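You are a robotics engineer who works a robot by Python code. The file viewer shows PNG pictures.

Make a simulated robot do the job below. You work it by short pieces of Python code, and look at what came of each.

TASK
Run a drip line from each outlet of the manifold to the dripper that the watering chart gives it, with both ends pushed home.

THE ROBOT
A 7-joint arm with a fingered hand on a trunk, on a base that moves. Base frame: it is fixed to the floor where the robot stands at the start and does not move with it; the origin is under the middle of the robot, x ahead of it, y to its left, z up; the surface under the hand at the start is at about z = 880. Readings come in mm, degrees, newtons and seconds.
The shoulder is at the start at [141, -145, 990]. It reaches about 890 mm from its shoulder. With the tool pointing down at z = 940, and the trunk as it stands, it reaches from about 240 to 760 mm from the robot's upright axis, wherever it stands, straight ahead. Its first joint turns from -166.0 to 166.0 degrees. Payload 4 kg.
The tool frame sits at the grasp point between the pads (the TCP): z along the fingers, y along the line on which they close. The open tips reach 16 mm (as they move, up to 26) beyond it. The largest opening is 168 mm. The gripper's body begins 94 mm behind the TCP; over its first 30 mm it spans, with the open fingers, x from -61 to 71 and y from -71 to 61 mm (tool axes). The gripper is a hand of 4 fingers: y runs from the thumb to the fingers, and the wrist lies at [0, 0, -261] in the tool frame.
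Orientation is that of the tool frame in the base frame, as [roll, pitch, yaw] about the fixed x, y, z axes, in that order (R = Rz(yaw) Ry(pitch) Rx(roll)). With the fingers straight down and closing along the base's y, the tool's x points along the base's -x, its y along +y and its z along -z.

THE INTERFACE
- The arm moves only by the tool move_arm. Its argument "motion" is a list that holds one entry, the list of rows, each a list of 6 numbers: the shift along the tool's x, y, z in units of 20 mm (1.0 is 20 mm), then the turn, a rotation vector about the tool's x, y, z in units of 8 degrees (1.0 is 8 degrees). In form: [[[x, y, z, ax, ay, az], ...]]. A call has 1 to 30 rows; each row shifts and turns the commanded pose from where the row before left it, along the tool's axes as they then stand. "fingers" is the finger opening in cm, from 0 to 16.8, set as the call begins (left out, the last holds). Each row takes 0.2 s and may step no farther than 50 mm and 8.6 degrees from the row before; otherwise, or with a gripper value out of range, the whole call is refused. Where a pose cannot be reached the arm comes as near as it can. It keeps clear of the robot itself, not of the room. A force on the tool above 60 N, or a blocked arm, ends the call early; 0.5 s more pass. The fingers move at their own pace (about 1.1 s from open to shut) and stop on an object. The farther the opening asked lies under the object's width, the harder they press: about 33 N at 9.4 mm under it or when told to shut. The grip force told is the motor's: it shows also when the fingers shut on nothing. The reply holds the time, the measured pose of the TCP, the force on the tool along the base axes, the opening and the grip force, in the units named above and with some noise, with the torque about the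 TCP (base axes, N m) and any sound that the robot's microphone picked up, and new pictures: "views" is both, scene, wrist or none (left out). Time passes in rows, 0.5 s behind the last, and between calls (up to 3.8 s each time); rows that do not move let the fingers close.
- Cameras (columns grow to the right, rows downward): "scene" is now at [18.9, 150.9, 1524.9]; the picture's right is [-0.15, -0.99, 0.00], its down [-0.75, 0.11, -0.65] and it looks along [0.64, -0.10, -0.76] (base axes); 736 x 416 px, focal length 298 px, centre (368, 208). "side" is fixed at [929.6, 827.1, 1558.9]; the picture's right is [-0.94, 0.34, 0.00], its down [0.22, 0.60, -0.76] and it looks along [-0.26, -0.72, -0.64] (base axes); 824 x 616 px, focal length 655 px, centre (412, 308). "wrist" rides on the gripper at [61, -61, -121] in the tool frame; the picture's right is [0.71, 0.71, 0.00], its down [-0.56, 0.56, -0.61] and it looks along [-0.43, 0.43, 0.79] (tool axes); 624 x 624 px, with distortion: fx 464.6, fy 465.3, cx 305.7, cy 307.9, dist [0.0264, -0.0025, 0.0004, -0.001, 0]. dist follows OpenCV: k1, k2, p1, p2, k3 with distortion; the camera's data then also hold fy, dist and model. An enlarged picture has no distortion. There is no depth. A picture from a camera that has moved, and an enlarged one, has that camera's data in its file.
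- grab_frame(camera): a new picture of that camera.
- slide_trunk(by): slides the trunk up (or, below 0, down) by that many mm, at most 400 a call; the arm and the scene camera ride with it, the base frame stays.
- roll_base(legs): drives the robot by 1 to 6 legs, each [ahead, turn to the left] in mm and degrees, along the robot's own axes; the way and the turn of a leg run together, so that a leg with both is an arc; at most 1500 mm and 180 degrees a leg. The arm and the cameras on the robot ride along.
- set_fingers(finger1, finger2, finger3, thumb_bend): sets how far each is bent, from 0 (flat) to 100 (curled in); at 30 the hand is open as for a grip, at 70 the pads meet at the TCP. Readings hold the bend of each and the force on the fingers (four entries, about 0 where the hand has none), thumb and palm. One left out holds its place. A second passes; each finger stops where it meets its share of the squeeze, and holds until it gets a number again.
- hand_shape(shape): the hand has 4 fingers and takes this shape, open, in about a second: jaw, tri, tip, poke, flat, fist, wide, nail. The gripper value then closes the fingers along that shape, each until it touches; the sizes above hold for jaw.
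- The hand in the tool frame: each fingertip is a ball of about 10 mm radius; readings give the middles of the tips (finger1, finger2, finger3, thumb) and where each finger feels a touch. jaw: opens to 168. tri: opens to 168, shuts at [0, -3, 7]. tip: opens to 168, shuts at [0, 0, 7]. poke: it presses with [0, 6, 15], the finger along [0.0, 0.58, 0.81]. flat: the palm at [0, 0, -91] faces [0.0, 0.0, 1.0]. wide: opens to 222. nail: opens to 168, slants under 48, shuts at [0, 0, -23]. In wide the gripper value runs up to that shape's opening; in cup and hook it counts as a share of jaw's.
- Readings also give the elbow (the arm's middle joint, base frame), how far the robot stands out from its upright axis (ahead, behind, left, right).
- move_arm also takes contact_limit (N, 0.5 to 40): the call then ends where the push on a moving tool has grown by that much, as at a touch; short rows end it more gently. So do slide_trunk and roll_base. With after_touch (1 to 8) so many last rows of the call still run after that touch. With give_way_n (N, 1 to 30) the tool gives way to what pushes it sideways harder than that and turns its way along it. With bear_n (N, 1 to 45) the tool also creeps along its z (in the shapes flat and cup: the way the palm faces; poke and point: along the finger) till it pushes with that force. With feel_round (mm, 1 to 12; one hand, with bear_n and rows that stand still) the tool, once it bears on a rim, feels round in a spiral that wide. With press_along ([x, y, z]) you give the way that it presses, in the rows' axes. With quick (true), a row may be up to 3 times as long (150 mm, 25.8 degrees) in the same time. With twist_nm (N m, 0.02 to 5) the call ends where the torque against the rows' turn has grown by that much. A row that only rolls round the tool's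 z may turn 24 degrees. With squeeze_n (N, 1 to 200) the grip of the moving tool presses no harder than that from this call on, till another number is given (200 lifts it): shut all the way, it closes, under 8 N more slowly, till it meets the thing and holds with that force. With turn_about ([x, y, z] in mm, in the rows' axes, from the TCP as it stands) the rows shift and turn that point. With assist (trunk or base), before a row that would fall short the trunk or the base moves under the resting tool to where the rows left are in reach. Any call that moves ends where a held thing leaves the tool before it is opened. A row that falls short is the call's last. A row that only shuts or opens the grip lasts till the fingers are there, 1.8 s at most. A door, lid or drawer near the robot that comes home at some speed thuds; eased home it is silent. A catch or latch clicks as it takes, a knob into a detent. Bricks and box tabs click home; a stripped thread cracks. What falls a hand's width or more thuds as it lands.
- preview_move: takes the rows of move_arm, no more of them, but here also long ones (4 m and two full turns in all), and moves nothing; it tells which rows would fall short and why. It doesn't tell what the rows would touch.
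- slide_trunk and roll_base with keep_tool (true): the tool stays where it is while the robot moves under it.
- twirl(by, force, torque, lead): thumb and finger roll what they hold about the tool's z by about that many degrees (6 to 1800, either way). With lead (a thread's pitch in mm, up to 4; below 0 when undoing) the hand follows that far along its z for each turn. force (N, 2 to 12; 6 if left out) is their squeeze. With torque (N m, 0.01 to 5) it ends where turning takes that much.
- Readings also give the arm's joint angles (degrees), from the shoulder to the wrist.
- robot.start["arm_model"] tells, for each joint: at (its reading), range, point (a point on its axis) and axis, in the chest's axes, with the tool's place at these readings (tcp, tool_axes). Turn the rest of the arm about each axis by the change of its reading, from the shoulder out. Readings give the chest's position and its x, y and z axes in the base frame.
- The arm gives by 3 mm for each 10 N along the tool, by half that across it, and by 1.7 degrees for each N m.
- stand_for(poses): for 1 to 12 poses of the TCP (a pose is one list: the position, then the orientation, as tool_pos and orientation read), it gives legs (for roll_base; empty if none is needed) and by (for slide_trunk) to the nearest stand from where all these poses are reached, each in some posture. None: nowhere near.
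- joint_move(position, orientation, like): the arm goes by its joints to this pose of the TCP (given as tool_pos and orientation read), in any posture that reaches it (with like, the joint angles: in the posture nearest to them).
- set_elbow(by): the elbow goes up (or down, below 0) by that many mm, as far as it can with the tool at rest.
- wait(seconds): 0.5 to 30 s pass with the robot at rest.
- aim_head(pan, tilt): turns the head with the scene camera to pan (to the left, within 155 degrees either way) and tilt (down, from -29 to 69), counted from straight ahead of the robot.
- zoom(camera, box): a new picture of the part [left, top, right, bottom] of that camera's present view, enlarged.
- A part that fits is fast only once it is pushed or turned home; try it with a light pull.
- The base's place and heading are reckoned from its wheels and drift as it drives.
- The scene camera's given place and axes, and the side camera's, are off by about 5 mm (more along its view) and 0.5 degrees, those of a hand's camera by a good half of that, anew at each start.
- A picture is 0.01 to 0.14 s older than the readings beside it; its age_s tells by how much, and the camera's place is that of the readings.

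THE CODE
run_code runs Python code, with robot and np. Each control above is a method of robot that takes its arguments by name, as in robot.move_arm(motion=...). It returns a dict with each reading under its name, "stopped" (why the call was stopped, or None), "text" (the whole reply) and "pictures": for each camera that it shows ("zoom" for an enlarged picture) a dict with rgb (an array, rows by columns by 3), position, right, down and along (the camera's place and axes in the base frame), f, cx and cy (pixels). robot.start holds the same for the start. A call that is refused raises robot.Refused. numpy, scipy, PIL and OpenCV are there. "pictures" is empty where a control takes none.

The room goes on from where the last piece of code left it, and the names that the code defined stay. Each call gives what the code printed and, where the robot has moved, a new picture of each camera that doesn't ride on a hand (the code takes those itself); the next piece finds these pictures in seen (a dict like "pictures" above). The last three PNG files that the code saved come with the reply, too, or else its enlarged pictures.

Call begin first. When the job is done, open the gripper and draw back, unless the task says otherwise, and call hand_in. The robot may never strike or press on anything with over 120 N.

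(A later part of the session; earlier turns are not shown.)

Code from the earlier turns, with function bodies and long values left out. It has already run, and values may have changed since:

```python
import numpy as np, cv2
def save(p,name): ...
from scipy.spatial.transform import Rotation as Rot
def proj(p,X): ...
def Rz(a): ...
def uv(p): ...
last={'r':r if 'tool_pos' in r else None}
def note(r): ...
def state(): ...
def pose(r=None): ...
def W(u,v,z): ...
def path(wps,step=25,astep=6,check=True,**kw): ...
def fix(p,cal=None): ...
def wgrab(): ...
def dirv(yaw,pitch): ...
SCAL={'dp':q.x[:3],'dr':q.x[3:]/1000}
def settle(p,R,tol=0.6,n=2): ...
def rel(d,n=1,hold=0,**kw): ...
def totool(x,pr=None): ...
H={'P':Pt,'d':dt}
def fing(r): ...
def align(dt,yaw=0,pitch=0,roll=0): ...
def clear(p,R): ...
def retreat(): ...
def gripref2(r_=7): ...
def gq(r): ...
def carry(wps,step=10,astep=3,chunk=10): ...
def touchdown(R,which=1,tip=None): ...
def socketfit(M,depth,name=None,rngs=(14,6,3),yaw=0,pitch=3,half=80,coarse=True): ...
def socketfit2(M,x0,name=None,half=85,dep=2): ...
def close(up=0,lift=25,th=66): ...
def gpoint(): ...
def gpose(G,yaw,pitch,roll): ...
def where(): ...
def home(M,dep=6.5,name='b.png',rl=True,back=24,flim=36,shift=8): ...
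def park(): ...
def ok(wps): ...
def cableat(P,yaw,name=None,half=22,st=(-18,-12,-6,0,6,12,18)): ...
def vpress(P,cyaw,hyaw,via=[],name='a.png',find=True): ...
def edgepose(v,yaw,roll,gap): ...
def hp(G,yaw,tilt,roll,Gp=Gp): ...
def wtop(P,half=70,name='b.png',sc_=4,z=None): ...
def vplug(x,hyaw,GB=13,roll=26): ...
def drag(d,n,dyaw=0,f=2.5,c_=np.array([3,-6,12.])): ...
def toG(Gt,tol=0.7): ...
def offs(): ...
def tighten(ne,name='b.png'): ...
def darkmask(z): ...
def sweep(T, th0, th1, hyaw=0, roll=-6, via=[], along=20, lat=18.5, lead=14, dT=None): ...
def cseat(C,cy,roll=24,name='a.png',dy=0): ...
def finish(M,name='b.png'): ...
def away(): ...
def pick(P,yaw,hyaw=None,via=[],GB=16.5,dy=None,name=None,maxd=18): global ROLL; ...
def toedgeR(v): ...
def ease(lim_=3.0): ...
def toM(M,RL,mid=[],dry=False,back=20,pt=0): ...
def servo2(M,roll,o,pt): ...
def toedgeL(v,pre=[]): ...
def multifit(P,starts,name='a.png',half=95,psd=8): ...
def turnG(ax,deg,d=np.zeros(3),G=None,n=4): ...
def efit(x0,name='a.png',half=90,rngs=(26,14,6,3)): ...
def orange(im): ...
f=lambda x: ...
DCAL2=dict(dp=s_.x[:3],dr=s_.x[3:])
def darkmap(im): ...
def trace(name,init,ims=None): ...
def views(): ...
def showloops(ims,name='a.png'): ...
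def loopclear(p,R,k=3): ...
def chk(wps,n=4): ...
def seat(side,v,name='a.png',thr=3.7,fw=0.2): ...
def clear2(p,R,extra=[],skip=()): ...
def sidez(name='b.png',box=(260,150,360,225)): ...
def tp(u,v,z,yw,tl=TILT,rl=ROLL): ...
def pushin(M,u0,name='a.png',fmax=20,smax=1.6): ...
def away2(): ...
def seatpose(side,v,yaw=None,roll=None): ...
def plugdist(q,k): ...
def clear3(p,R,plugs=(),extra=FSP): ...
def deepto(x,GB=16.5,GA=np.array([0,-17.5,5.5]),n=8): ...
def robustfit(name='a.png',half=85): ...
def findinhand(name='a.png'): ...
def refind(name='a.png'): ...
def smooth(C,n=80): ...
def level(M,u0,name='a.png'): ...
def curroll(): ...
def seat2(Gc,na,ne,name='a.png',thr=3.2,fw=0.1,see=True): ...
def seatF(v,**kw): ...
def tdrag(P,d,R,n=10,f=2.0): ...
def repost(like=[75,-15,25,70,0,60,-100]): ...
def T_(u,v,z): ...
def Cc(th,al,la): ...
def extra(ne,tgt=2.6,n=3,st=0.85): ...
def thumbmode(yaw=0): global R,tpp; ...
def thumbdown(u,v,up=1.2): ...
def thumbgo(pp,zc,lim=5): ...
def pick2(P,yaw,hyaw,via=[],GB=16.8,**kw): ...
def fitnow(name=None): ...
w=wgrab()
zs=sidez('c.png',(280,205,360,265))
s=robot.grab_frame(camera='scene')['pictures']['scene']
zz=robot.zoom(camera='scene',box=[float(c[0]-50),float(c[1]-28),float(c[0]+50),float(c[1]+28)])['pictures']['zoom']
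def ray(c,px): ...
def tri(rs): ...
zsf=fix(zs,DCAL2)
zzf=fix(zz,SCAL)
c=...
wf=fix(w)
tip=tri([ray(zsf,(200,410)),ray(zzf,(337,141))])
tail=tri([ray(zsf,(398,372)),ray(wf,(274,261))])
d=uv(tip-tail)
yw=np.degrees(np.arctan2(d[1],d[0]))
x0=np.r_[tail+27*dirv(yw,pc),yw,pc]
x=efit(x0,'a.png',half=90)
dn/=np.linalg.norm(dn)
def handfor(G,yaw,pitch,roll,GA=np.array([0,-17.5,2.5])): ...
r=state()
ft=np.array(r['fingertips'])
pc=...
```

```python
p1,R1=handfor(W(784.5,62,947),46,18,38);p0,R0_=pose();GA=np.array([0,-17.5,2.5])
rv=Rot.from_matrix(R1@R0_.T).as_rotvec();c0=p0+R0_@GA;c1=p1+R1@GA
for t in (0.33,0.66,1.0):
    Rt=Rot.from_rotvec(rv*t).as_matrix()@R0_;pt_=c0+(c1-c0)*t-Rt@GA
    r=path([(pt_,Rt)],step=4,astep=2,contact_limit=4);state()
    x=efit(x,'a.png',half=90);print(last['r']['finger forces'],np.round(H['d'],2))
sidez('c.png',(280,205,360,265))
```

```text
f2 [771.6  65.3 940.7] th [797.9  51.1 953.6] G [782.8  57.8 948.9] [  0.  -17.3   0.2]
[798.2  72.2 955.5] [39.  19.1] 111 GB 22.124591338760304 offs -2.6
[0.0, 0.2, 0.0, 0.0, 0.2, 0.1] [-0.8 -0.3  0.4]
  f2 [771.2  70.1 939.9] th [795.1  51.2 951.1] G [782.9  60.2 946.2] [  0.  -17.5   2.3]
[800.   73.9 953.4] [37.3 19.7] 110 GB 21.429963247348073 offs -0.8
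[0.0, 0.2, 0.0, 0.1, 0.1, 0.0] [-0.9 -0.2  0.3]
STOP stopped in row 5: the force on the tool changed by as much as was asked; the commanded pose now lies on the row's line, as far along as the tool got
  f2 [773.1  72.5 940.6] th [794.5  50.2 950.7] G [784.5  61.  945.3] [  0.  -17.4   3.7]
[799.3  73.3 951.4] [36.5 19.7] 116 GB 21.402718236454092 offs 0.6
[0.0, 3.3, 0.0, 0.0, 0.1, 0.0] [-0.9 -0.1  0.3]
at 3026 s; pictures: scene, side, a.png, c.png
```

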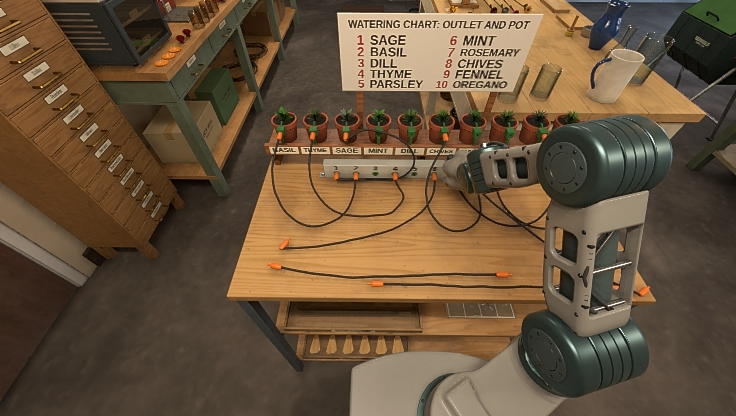

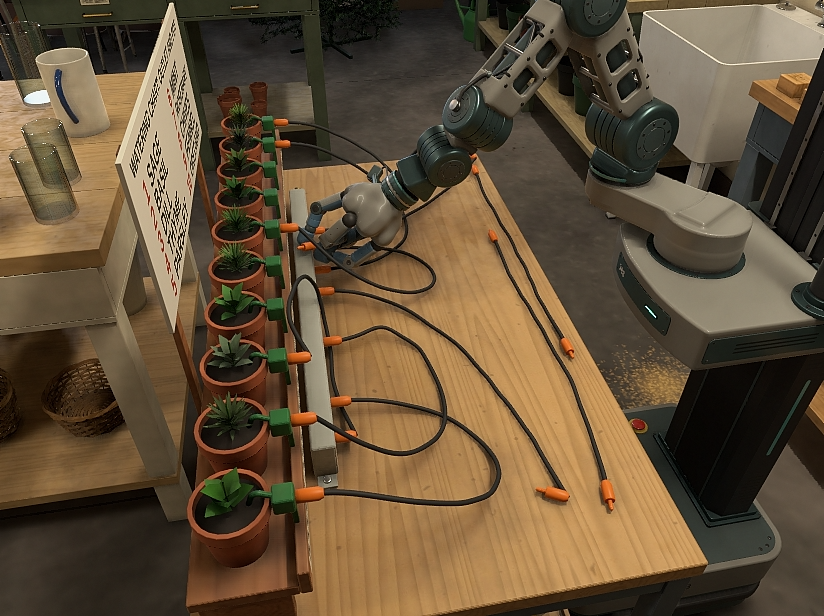

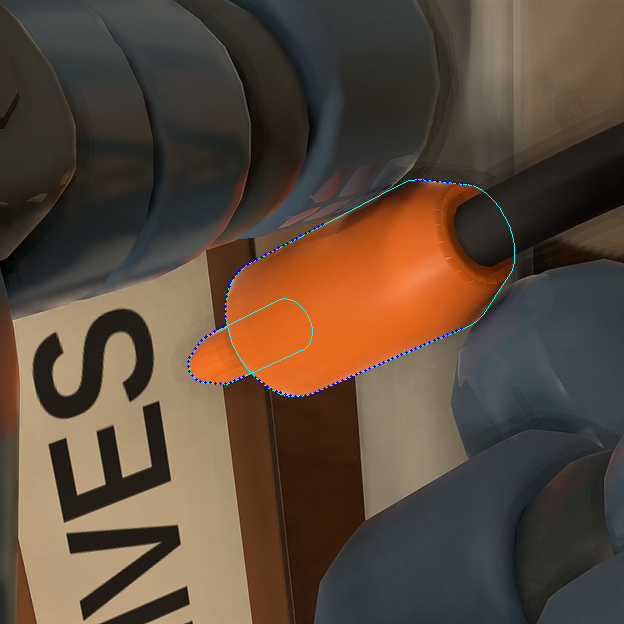

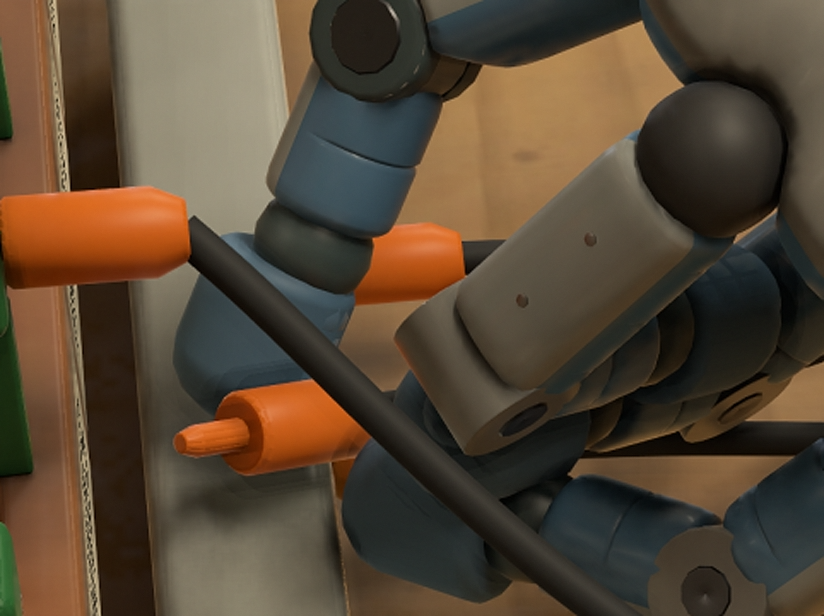

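```python
GA=np.array([0,-17.3,4.4]);Gw=x[:3]-16.8*dirv(*x[3:]);print(uv(Gw))
p1,R1=handfor(Gw,46,19,30,GA);ft=np.array(state()['fingertips'])
print('f2',uv(p1+R1@ft[1]),'th',uv(p1+R1@ft[3]),clear(p1,R1),loopclear(p1,R1,2))
rel(W(-0.5,0,2.5),2,hold=1);state();x=efit(x,'a.png',half=90);print(last['r']['finger forces'])
Gw=x[:3]-16.8*dirv(*x[3:]);p1,R1=handfor(Gw,46,19,30,GA)
r=path([(p1,R1)],step=2,astep=1.5,contact_limit=3);state();x=efit(x,'a.png',half=90);print(last['r']['finger forces'],np.round(H['d'],2).tolist())
```

```text
[786.6  63.9 945.8]
f2 [774.3  75.7 944.1] th [796.6  52.7 949.5] (24.2, (-16, 0, -25), 'manifold') [(18, 'c8', (-40, 0, -42)), (33, 'c7', (0, -2, -3))]
  f2 [773.4  73.4 943.4] th [794.7  51.  953.5] G [788.5  62.6 943.4] [  0.  -15.6   9.5]
[802.5  73.6 949.4] [37.7 18. ] 107 GB 18.816235825902837 offs 6.6
[0.0, 0.1, 0.0, 0.1, 0.1, 0.1]
STOP stopped in row 6: the force on the tool changed by as much as was asked; the commanded pose now lies on the row's line, as far along as the tool got
  f2 [777.2  73.1 943.9] th [799.4  50.7 949.4] G [790.5  62.9 943.2] [  0.  -16.8   7.4]
[804.6  74.1 947.7] [37.8 15.2] 94 GB 18.970533150171903 offs 4.2
[0.0, 1.9, 0.0, 0.0, 0.3, 0.0] [-0.93, -0.03, 0.36]
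at 3031 s; pictures: scene, side, a.png
```

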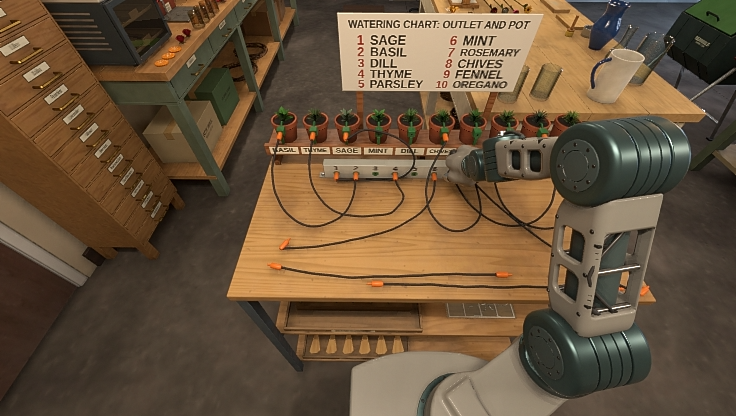

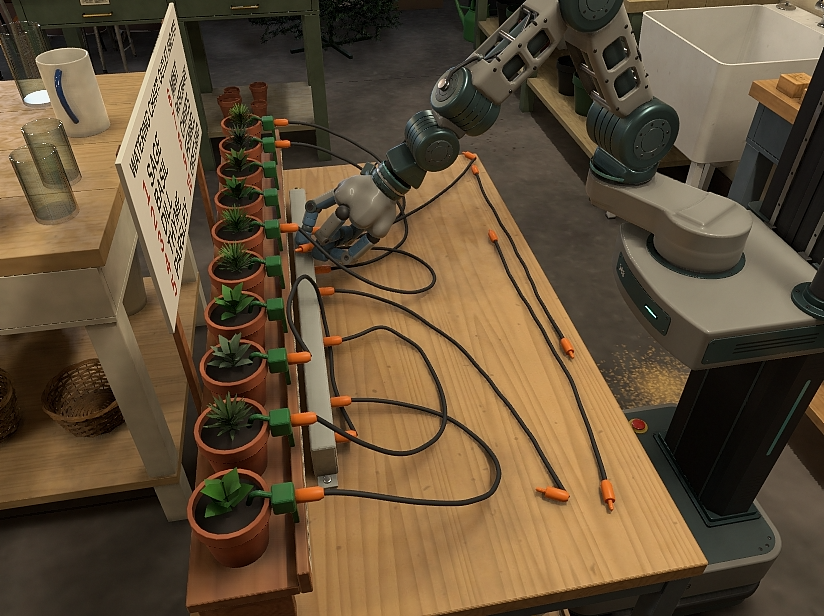

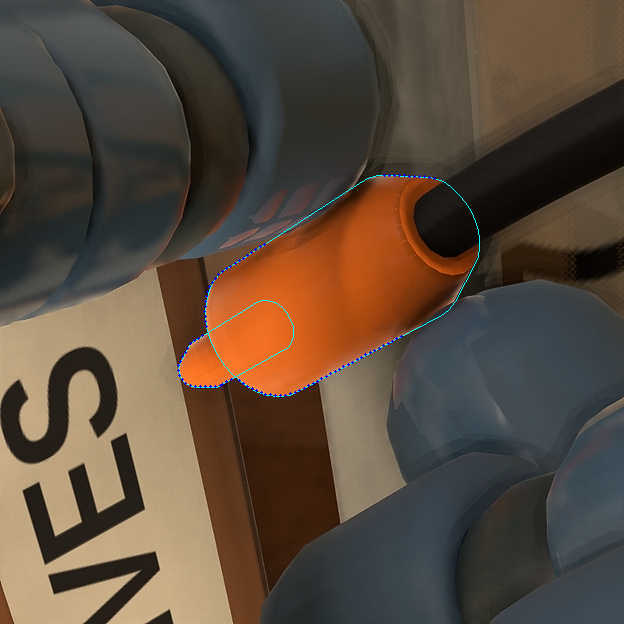

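```python
r=rel(2.2*dirv(55,0)+[0,0,1.0],2,hold=1);state();x=efit(x,'a.png',half=90);print(last['r']['finger forces'],np.round(H['d'],2).tolist())
if gpoint()[1]<19.2 and offs()<7.5:
    rel([0,0,0],1,squeeze_n=7);r=note(robot.set_fingers(thumb_bend=66));fing(r);r=state();fing(r);o=fitnow('b.png');print(np.round(H['d'],2).tolist());where()
```

```text
f2 [775.5  73.9 945.2] th [799.5  51.5 949.9] G [790.3  63.7 943.9] [  0.  -16.7   7.4]
[803.4  73.9 947.4] [39.3 15.5] 96 GB 18.936062862290026 offs 4.6
[0.0, 3.9, 0.0, 0.0, 0.4, 0.0] [-0.94, -0.01, 0.34]
b 76.0 64.0 tips [-3.6, -3.2] [-27.7, 8.7] ff 9.1 6.7 touch [[0.8, -8.3, 3.1], [-0.2, -21.6, 7.7]] 14.1 F [-2.4 -1.5  2.8]
b 76.0 64.0 tips [-3.6, -3.2] [-27.7, 8.7] ff 9.2 7.1 touch [[1.0, -8.1, 2.0], [0.1, -21.4, 7.4]] 14.4 F [-2.6 -0.9  2.1]
fit 85 85 tries 1 yaw,pitch [43.2 14.6] G [  0.  -13.9   7.3] GB 19.1 offs 4.9 d [-0.94, 0.05, 0.32]
   G [  0.  -13.9   7.3] offs 4.9 GB 19.1 85 [43.2 14.6] b 76.0 64.0 [-3.6, -3.2] [-27.7, 8.7] ff 9.1 7.0 [-2.6 -0.6  3.5]
[-0.94, 0.05, 0.32]
  f2 [778.2  73.7 945.6] th [797.4  55.2 948.3] G [790.2  65.7 942.9] [  0.  -13.9   7.3]
at 3036 s; pictures: scene, side, a.png, b.png
```

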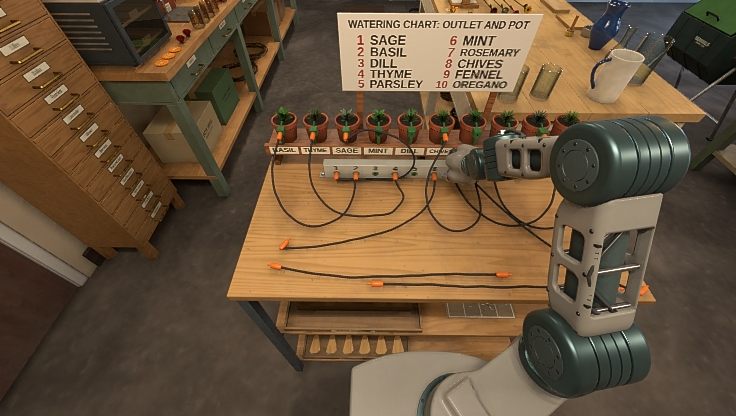

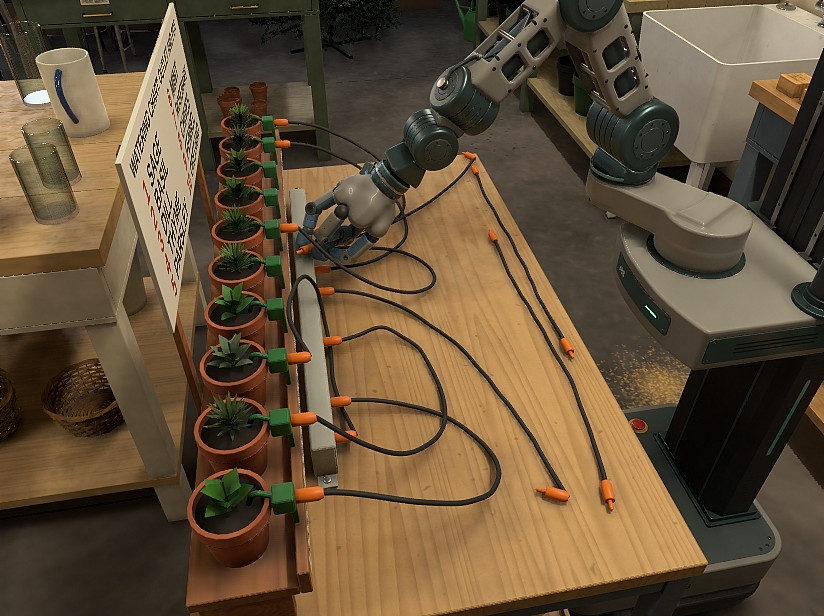

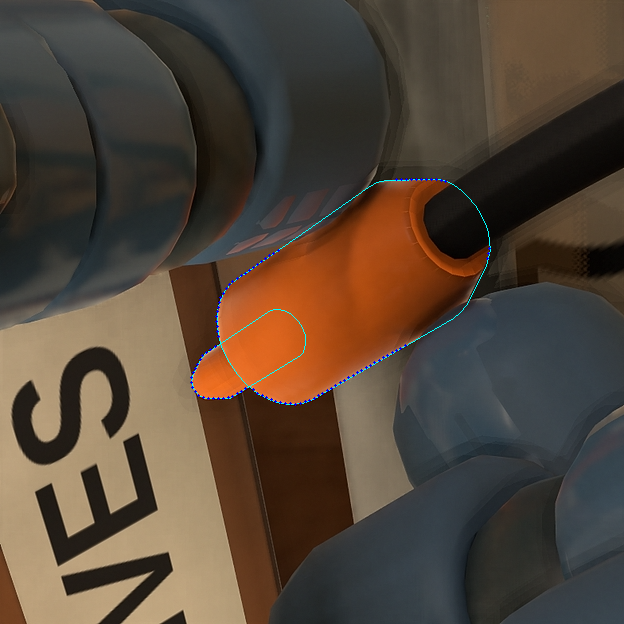

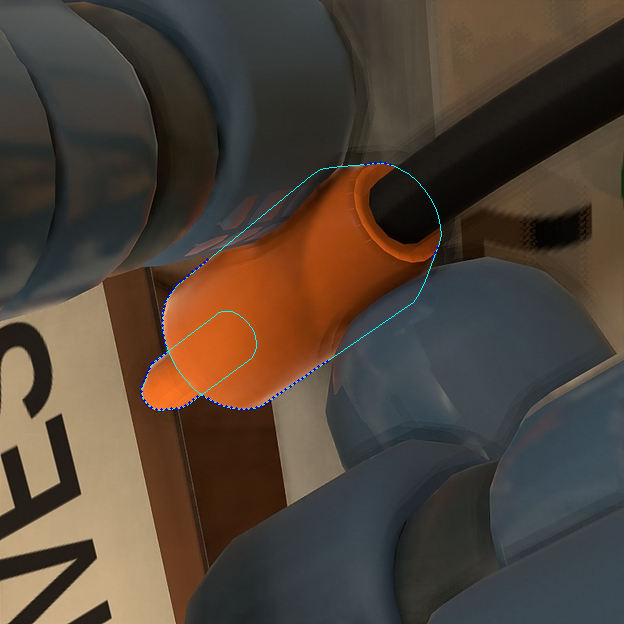

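```python
r=rel(W(-3,0,8),4,hold=1);o=fitnow();where()
wps=[gpose(W(784,58,953),66,5,36)]
if chk(wps):
    carry(wps,step=5,astep=2.5);state();o=fitnow('a.png');where();print(np.round(H['d'],2).tolist())
```

```text
G [  0.  -10.8   9.1] offs 4.9 GB 18.8 90 [35.8 16.2] b 74.0 64.0 [2.1, 0.1] [-25.5, 8.3] ff 4.8 4.5 [-0.8  0.2 -0.3]
  f2 [774.8  77.2 946.8] th [793.9  57.1 954.6] G [787.3  67.6 946.7] [  0.  -10.8   9.1]
    ((31.3, (0, -58, -45), 'drip'), (21, 'c8', (-40, 0, -42)))
OK
  c [799.9  86.8 957.1] ff 4.0 3.6 13.4 [-6.   4.5] F [-0.2  0.2  0.1]
  c [795.9  86.4 956. ] ff 4.0 3.7 14.2 [-5.8  4.8] F [ 0.2 -0.5  0.7]
   G [ 0.  -8.  12.8] offs 8.8 GB 18.7 100 [65.3  8.4] b 73.0 64.0 [4.2, 1.1] [-21.4, 6.8] ff 3.9 3.7 [ 0.1  1.4 -1.2]
  f2 [767.   60.7 949.9] th [789.9  54.7 961.2] G [783.9  59.6 948.7] [ 0.  -8.  12.8]
[-0.94, -0.11, 0.32]
at 3042 s; pictures: scene, side, a.png
```

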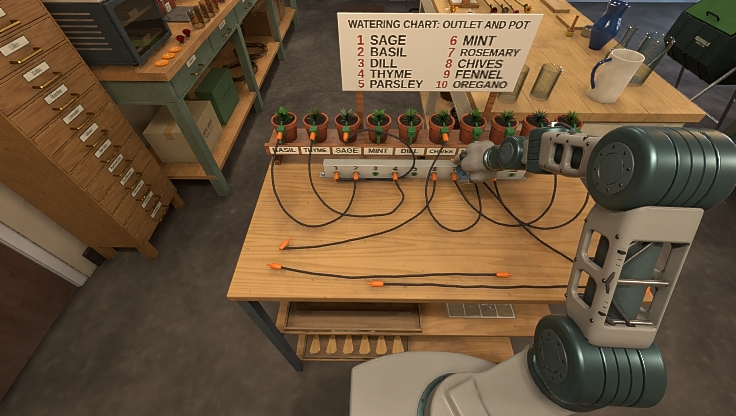

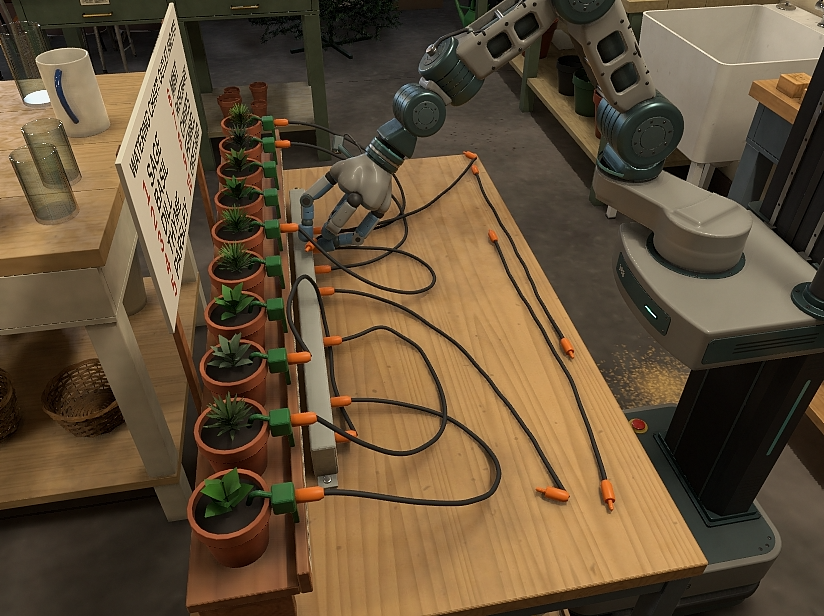

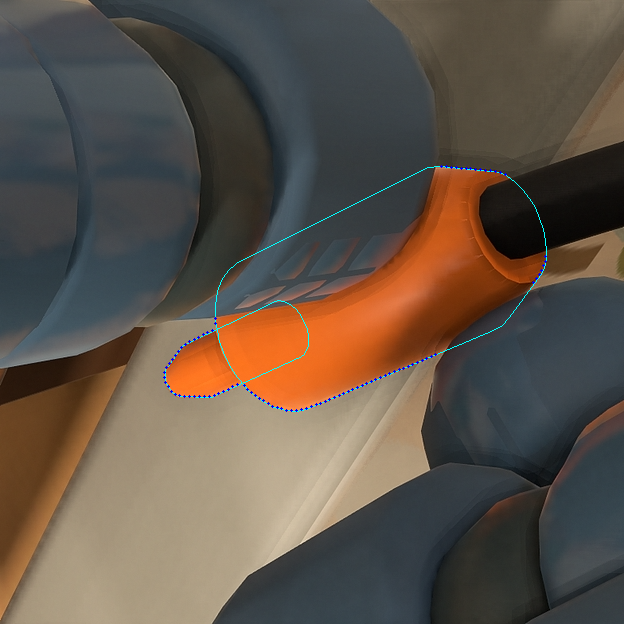

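```python
r=rel(W(1.3,0,-8),8,contact_limit=2.0);r=state();o=fitnow();where()
ne=W(-0.25,0,0.968)
r=rel([0,0,0],1,squeeze_n=2.5)
for i in range(8):
    d=pose()[1]@H['d'];r=rel(-1.1*ne+0.3*d,1,hold=2);o=fitnow()
    if offs()<4.6 or np.linalg.norm(last['r']['contact_force'])>7.5: break
where();save(o['im'],'a.png');print(np.round(H['d'],2).tolist())
```

```text
G [ 0.  -8.2 12.6] offs 8.5 GB 18.8 96 [65.4  8.6] b 73.0 64.0 [4.2, 1.1] [-21.4, 6.8] ff 4.0 4.6 [-0.3  0.   2. ]
  f2 [766.7  62.  942.3] th [789.6  56.  953.6] G [783.5  60.8 941.4] [ 0.  -8.2 12.6]
   G [ 0.  -8.4 12.4] offs 8.3 GB 19.0 94 [64.9  7.5] b 73.0 64.0 [4.2, 1.1] [-22.9, 7.1] ff 2.9 3.0 [-1.6  0.7  2.8]
   G [ 0.  -8.6 12.1] offs 8.0 GB 19.3 94 [64.7  6.7] b 73.0 64.0 [4.3, 1.0] [-22.9, 7.1] ff 3.3 3.7 [-0.9  0.6  3.6]
   G [ 0.  -8.8 12. ] offs 8.4 GB 19.2 98 [64.7  5.9] b 73.0 64.0 [3.0, 0.2] [-22.9, 7.1] ff 3.5 4.1 [-1.3 -0.3  4.5]
   G [ 0.  -9.6 11.3] offs 7.7 GB 19.3 89 [64.6  4. ] b 74.0 63.0 [1.3, 0.9] [-24.3, 6.7] ff 4.5 3.6 [-2.3 -0.6  4.9]
   G [  0.  -10.4  10.3] offs 6.7 GB 19.7 93 [64.3  4. ] b 74.0 63.0 [1.3, 0.9] [-24.2, 6.4] ff 4.0 4.5 [-1.2 -0.6  6.3]
fit 90 92 tries 1 yaw,pitch [55.8  7.3] G [ 0.  -9.2  4.1] GB 24.6 offs -0.0 d [-0.88, -0.23, 0.42]
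   G [ 0.  -9.2  4.1] offs -0.0 GB 24.6 90 [55.8  7.3] b 73.0 64.0 [3.6, 1.8] [-24.8, 6.9] ff 1.3 1.1 [ 0.4  0.9 -1.6]
  f2 [772.4  64.2 934.4] th [796.9  56.5 947.5] G [783.4  60.6 940.2] [ 0.  -9.2  4.1]
[-0.88, -0.23, 0.42]
at 3054 s; pictures: scene, side, a.png
```

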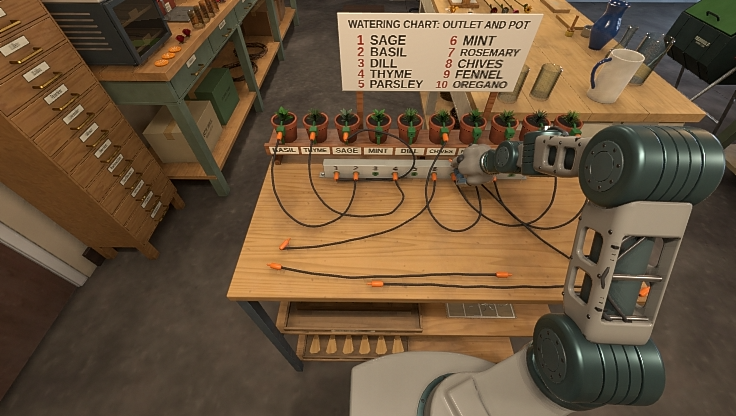

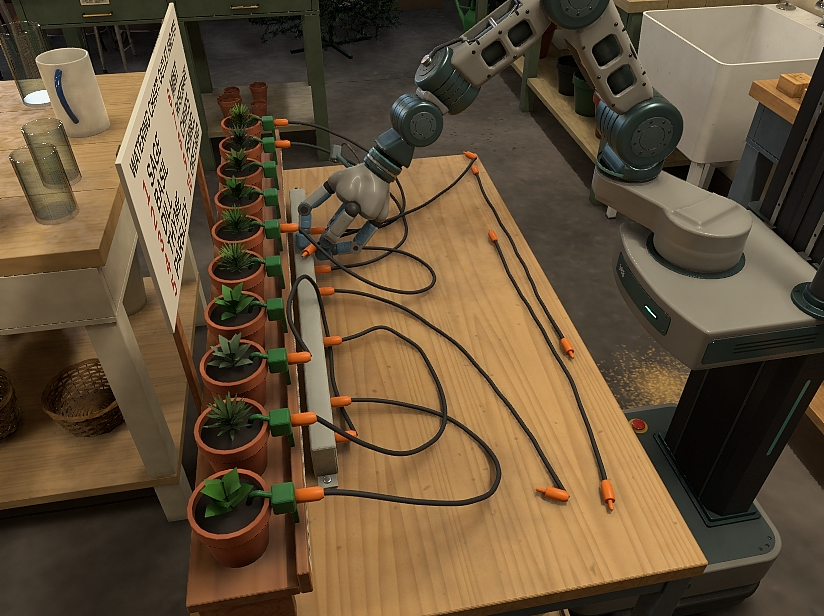

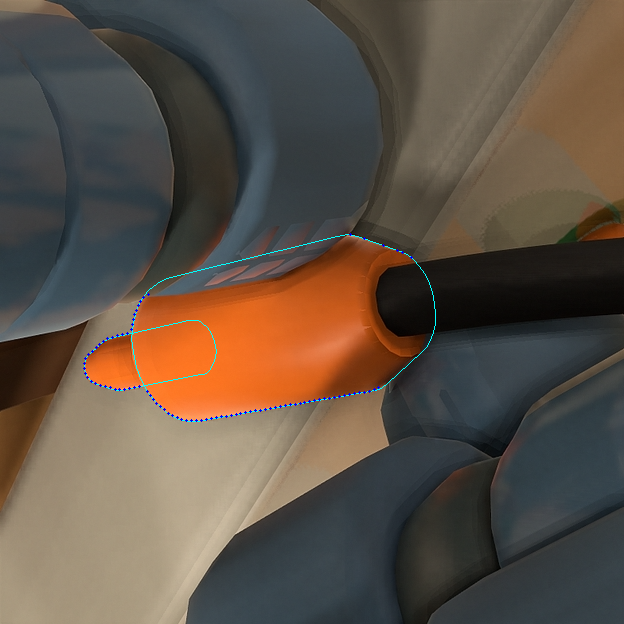

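```python
x=o['x']
rel([0,0,0],1,squeeze_n=200);r=note(robot.set_fingers(thumb_bend=58));fing(r)
x=efit(x,'a.png',half=95)
p,R_=pose();e=R_@np.array([0,1,0.6]);e[2]=0;e/=np.linalg.norm(e);print(uv(e))
r=rel(6*e+[0,0,6],3,hold=1);state();x=efit(x,'a.png',half=95)
r=note(robot.set_fingers(finger2=76));fing(r);x=efit(x,'a.png',half=95)
sidez('c.png',(280,205,360,265))
```

```text
b 73.0 57.0 tips [3.6, 1.8] [-37.0, 7.7] ff 0.0 0.0 touch [None, None] None F [0.5 1.  0.2]
  f2 [773.5  64.7 933.2] th [806.4  52.4 954. ] G [785.4  59.9 941.5] [  0.  -11.7   4.3]
[802.1  73.4 947.3] [40.  13.2] 109 GB 22.57090272776814 offs -0.8
[-0.6  0.8  0. ]
  f2 [768.9  68.6 939.7] th [801.8  56.3 960.5] G [788.5  64.3 943.5] [ -0.  -14.6  12.8]
[800.7  74.8 948.9] [39.2 18.2] 125 GB 17.23435488743375 offs 7.4
b 76.0 57.0 tips [-1.7, -1.7] [-37.0, 7.7] ff 0.0 0.0 touch [None, None] None F [ 1.  -0.3 -0.6]
  f2 [769.3  65.  946.3] th [801.8  56.2 960.5] G [789.3  64.1 943.7] [ -0.  -15.3  13.2]
[801.3  73.9 948.7] [37.8 17.6] 104 GB 16.55700210152449 offs 10.9
at 3059 s; pictures: scene, side, a.png, c.png
```

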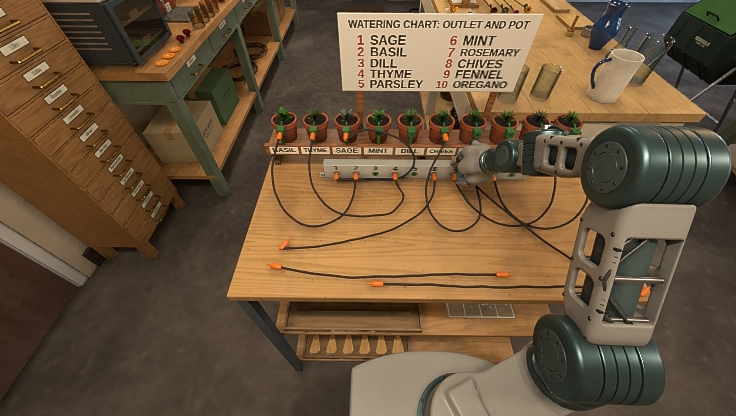

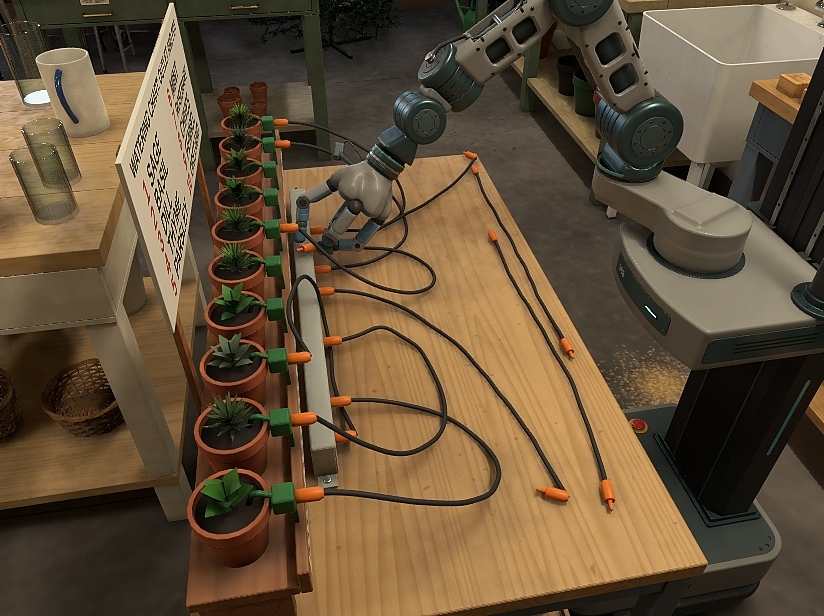

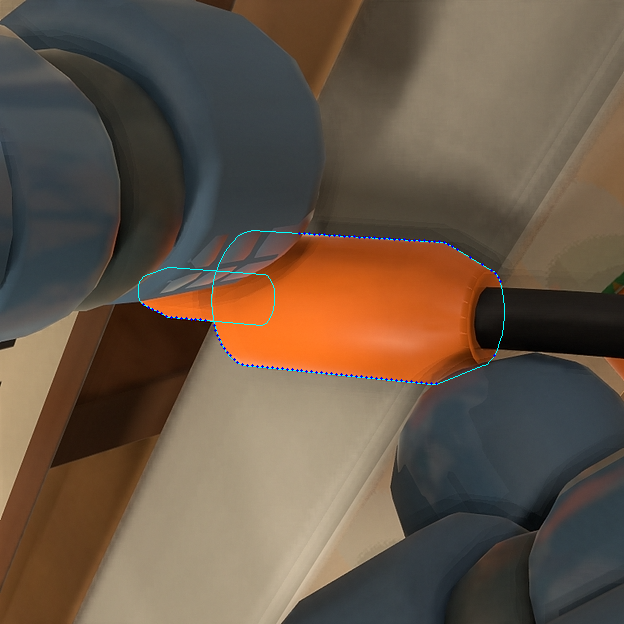

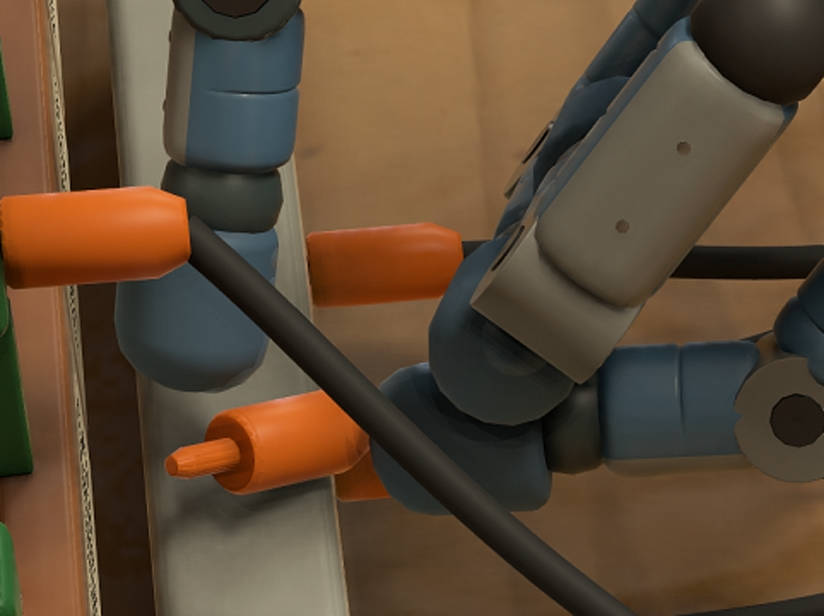

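```python
r=rel(W(-2,2,0),1,hold=1);r=note(robot.set_fingers(finger2=78));fing(r)
f2t=np.array([0,-5.0,-4.8]);tht=np.array([0,-27.5,10.3])
for rl in (24,27,30,33,36):
    R1=align(dn,44,18,rl);print(rl,uv(R1@(tht-f2t)),uv(R1@(np.array([0,-37,7.7])-f2t)))
x=efit(x,'a.png',half=95)
```

```text
b 77.0 57.0 tips [-3.6, -5.4] [-37.0, 7.7] ff 0.1 0.1 touch [None, None] None F [-0.4 -0.9  0.8]
24 [ 21.  -16.8  -3.3] [ 24.1 -24.4   2.2]
27 [ 20.8 -17.2  -1.9] [ 23.6 -24.6   3.9]
30 [ 20.6 -17.6  -0.6] [ 23.  -24.9   5.6]
33 [ 20.3 -17.9   0.8] [ 22.4 -25.    7.3]
36 [ 20.  -18.2   2.1] [ 21.7 -25.1   9. ]
  f2 [766.9  65.1 950.3] th [800.3  56.8 960.4] G [792.6  64.5 942.5] [  0.  -18.3  17.2]
[802.4  74.  943.1] [36.9  1.7] 96 GB 12.819174294856946 offs 15.6
at 3061 s; pictures: scene, side, a.png
```

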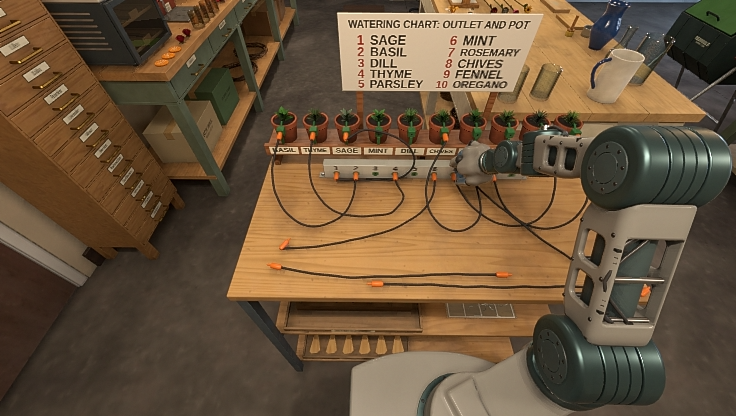

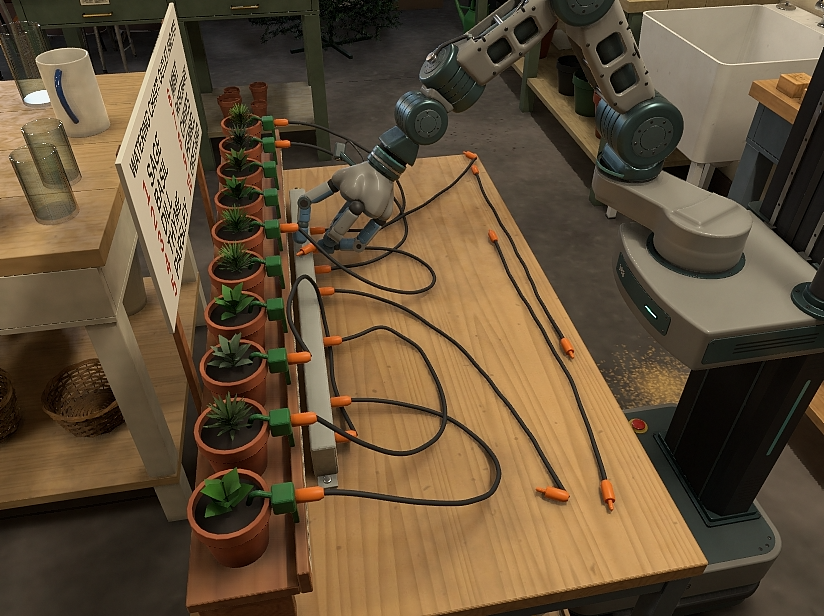

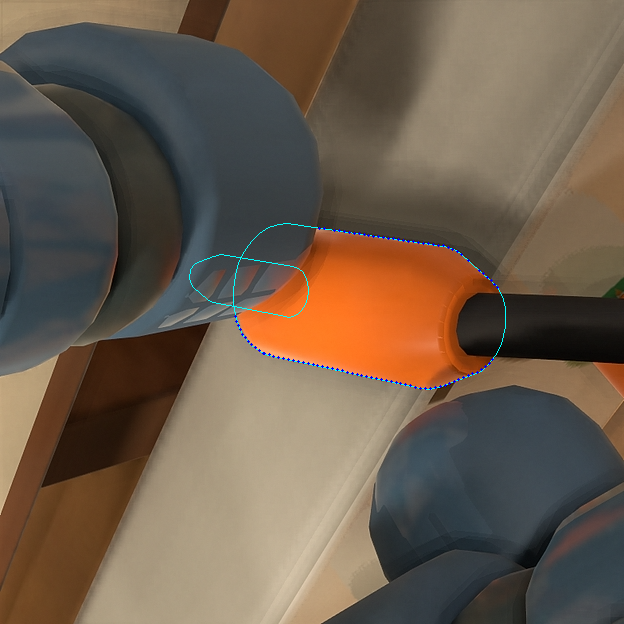

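```python
best=min(np.arange(25,50,0.5),key=lambda rl:abs(uv(align(dn,42,5,rl)@(tht-f2t))[2]-3.5));R1=align(dn,42,5,best);print(best,uv(R1@(tht-f2t)),uv(R1@(np.array([0,-37,7.7])-f2t)))
Gw=x[:3]-15.3*dirv(*x[3:]);f2w=Gw+17*dirv(132,0);f2w[2]=947.5;p1=f2w-R1@f2t;print(uv(Gw),uv(f2w),clear(p1,R1),loopclear(p1,R1,2))
p,R_=pose()
r=path([(p+W(-1,2,6),R_),(p1+[0,0,7],R1)],step=3,astep=2.5,contact_limit=3);state();settle(p1+[0,0,7],R1,tol=0.8,n=1);x=efit(x,'a.png',half=95);print(last['r']['finger forces'],np.round(H['d'],2).tolist())
```

```text
40.0 [ 19.4 -18.6   3.5] [ 21.7 -24.   11.4]
[790.2  64.8 942.7] [778.8  77.4 947.5] (17.5, (-16, 0, -25), 'manifold') [(3, 'c8', (-44, 0, -70)), (26, 'c6', (0, 46, -38))]
  f2 [778.5  77.5 953.2] th [801.   52.3 965.2] G [795.8  66.7 942.5] [  0.  -11.   16.5]
[803.1  73.1 941.9] [37.5  0.5] 108 GB 8.639621067506134 offs 17.6
[0.0, 0.0, 0.0, 0.0, 0.0, 0.0] [-0.94, 0.05, 0.34]
at 3066 s; pictures: scene, side, a.png
```

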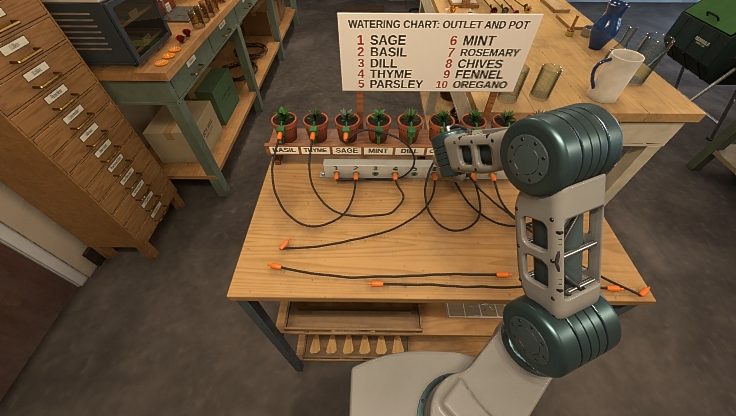

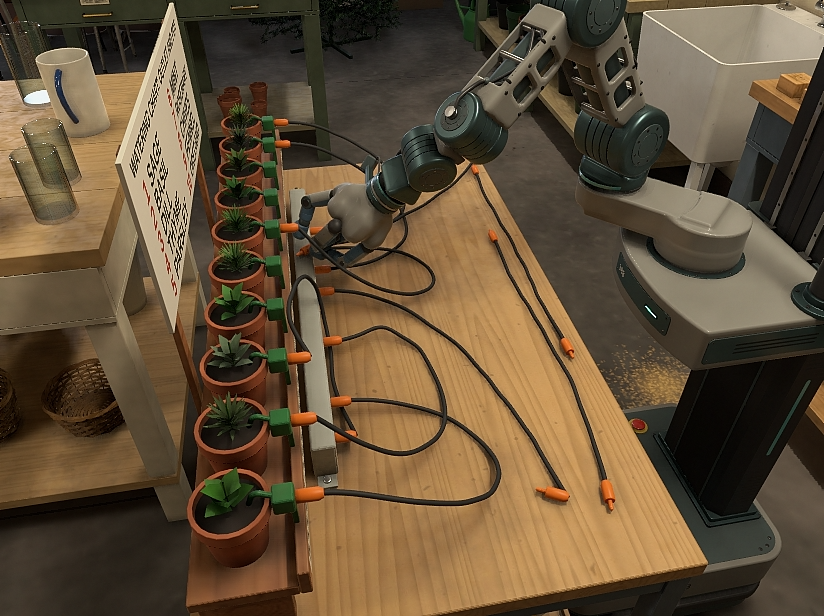

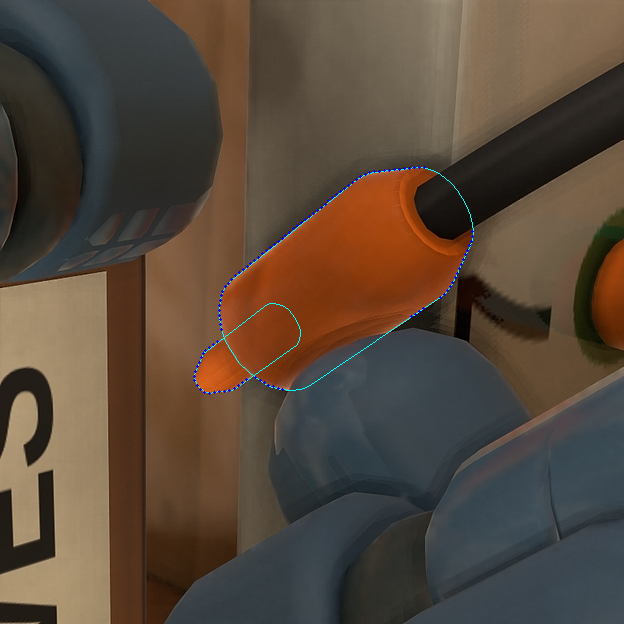

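```python
r=rel(W(-0.5,-1.0,-7.5),8,contact_limit=2);state();x=efit(x,'a.png',half=95);print(last['r']['finger forces'],np.round(H['d'],2).tolist())
p,R_=pose();print('thumb closed',uv(p+R_@tht),'GB at f2',(x[:3]-(p+R_@np.array(last['r']['fingertips'][1])))@dirv(*x[3:]),'GB at th',(x[:3]-(p+R_@tht))@dirv(*x[3:]))
```

```text
f2 [778.2  76.6 945.5] th [800.7  51.4 957.5] G [793.2  64.9 941.9] [  0.  -15.1  10.2]
[802.   73.2 942.2] [38.   0.6] 112 GB 11.212189421076591 offs 10.3
[0.0, 0.0, 0.0, 0.1, 0.0, 0.0] [-0.94, 0.05, 0.34]
thumb closed [798.5  56.9 949.7] GB at f2 16.62261743003918 GB at th 12.681770438556423
at 3069 s; pictures: scene, side, a.png
```

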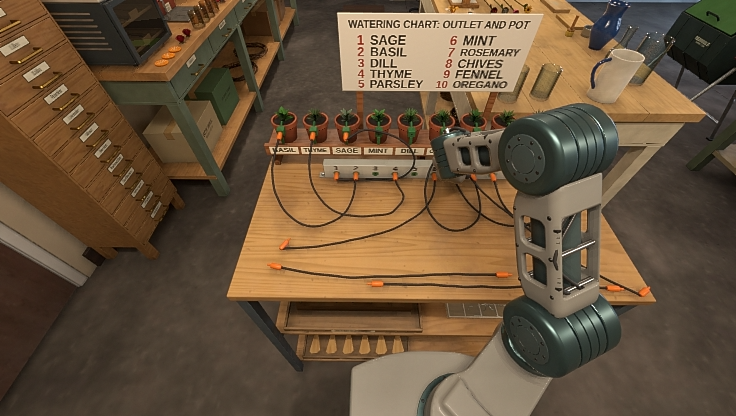

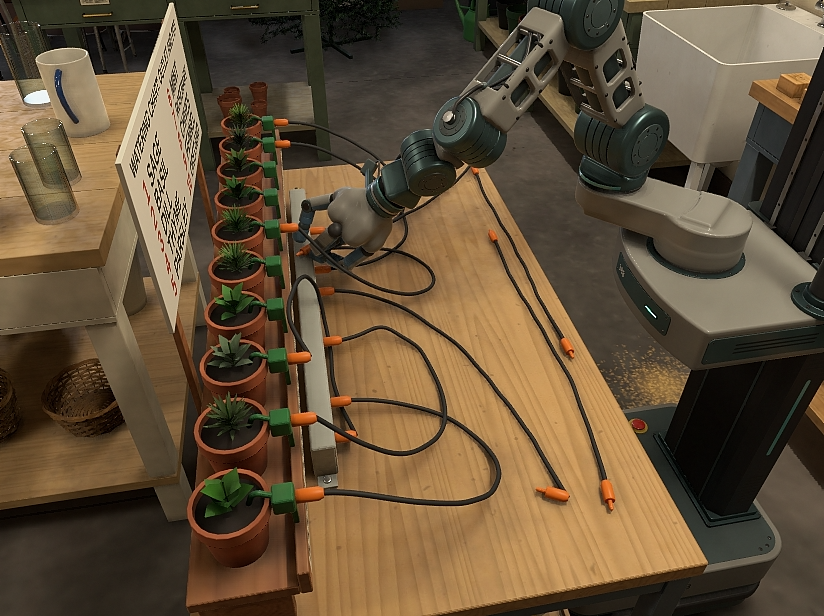

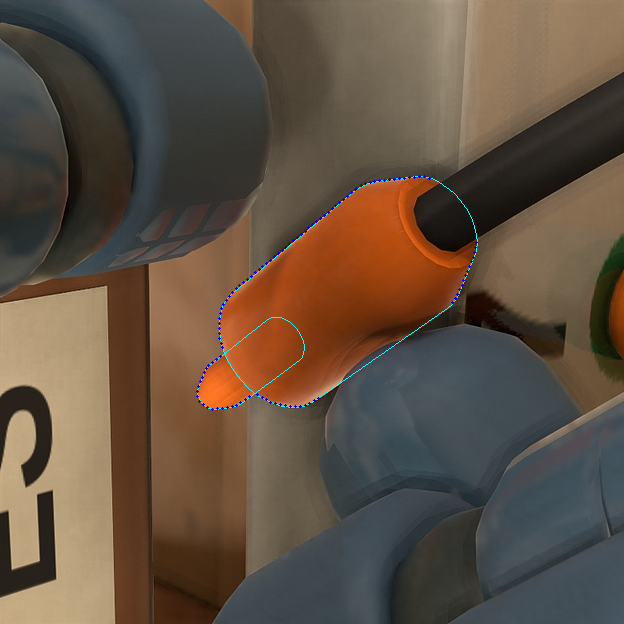

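```python
r=rel(W(-2.4,-1.6,-1.6),3,hold=1,contact_limit=2);state();where();print(last['r']['finger forces'])
rel([0,0,0],1,squeeze_n=8);r=note(robot.set_fingers(thumb_bend=66));fing(r);r=state();fing(r)
H['P'],H['d']=totool(x,pose());o=fitnow('a.png');print(np.round(H['d'],2).tolist());where()
```

```text
f2 [775.5  75.  944. ] th [798.1  49.7 956. ] G [790.5  63.3 940.4] [  0.  -15.1  10.2]
[0.0, 0.0, 0.0, 0.0, 0.0, 0.0]
b 77.0 63.0 tips [-3.6, -5.4] [-29.2, 8.4] ff 1.2 2.3 touch [[1.2, -8.1, -2.4], [0.4, -20.9, 7.8]] 16.4 F [-0.8 -0.1  1.7]
b 77.0 64.0 tips [-3.6, -5.4] [-27.1, 9.4] ff 3.9 6.8 touch [[1.2, -8.8, -0.4], [-0.1, -20.1, 7.9]] 14.1 F [ 0.4 -0.8  3.2]
   G [  0.  -13.    8.9] offs 7.1 GB 14.9 93 [40.4  1. ] b 77.0 64.0 [-3.6, -5.4] [-27.1, 9.4] ff 4.1 6.9 [ 0.6 -1.6  1.8]
[-0.95, 0.08, 0.31]
  f2 [777.5  75.9 946. ] th [797.1  56.8 950.7] G [790.8  65.9 942. ] [  0.  -13.    8.9]
at 3073 s; pictures: scene, side, a.png
```

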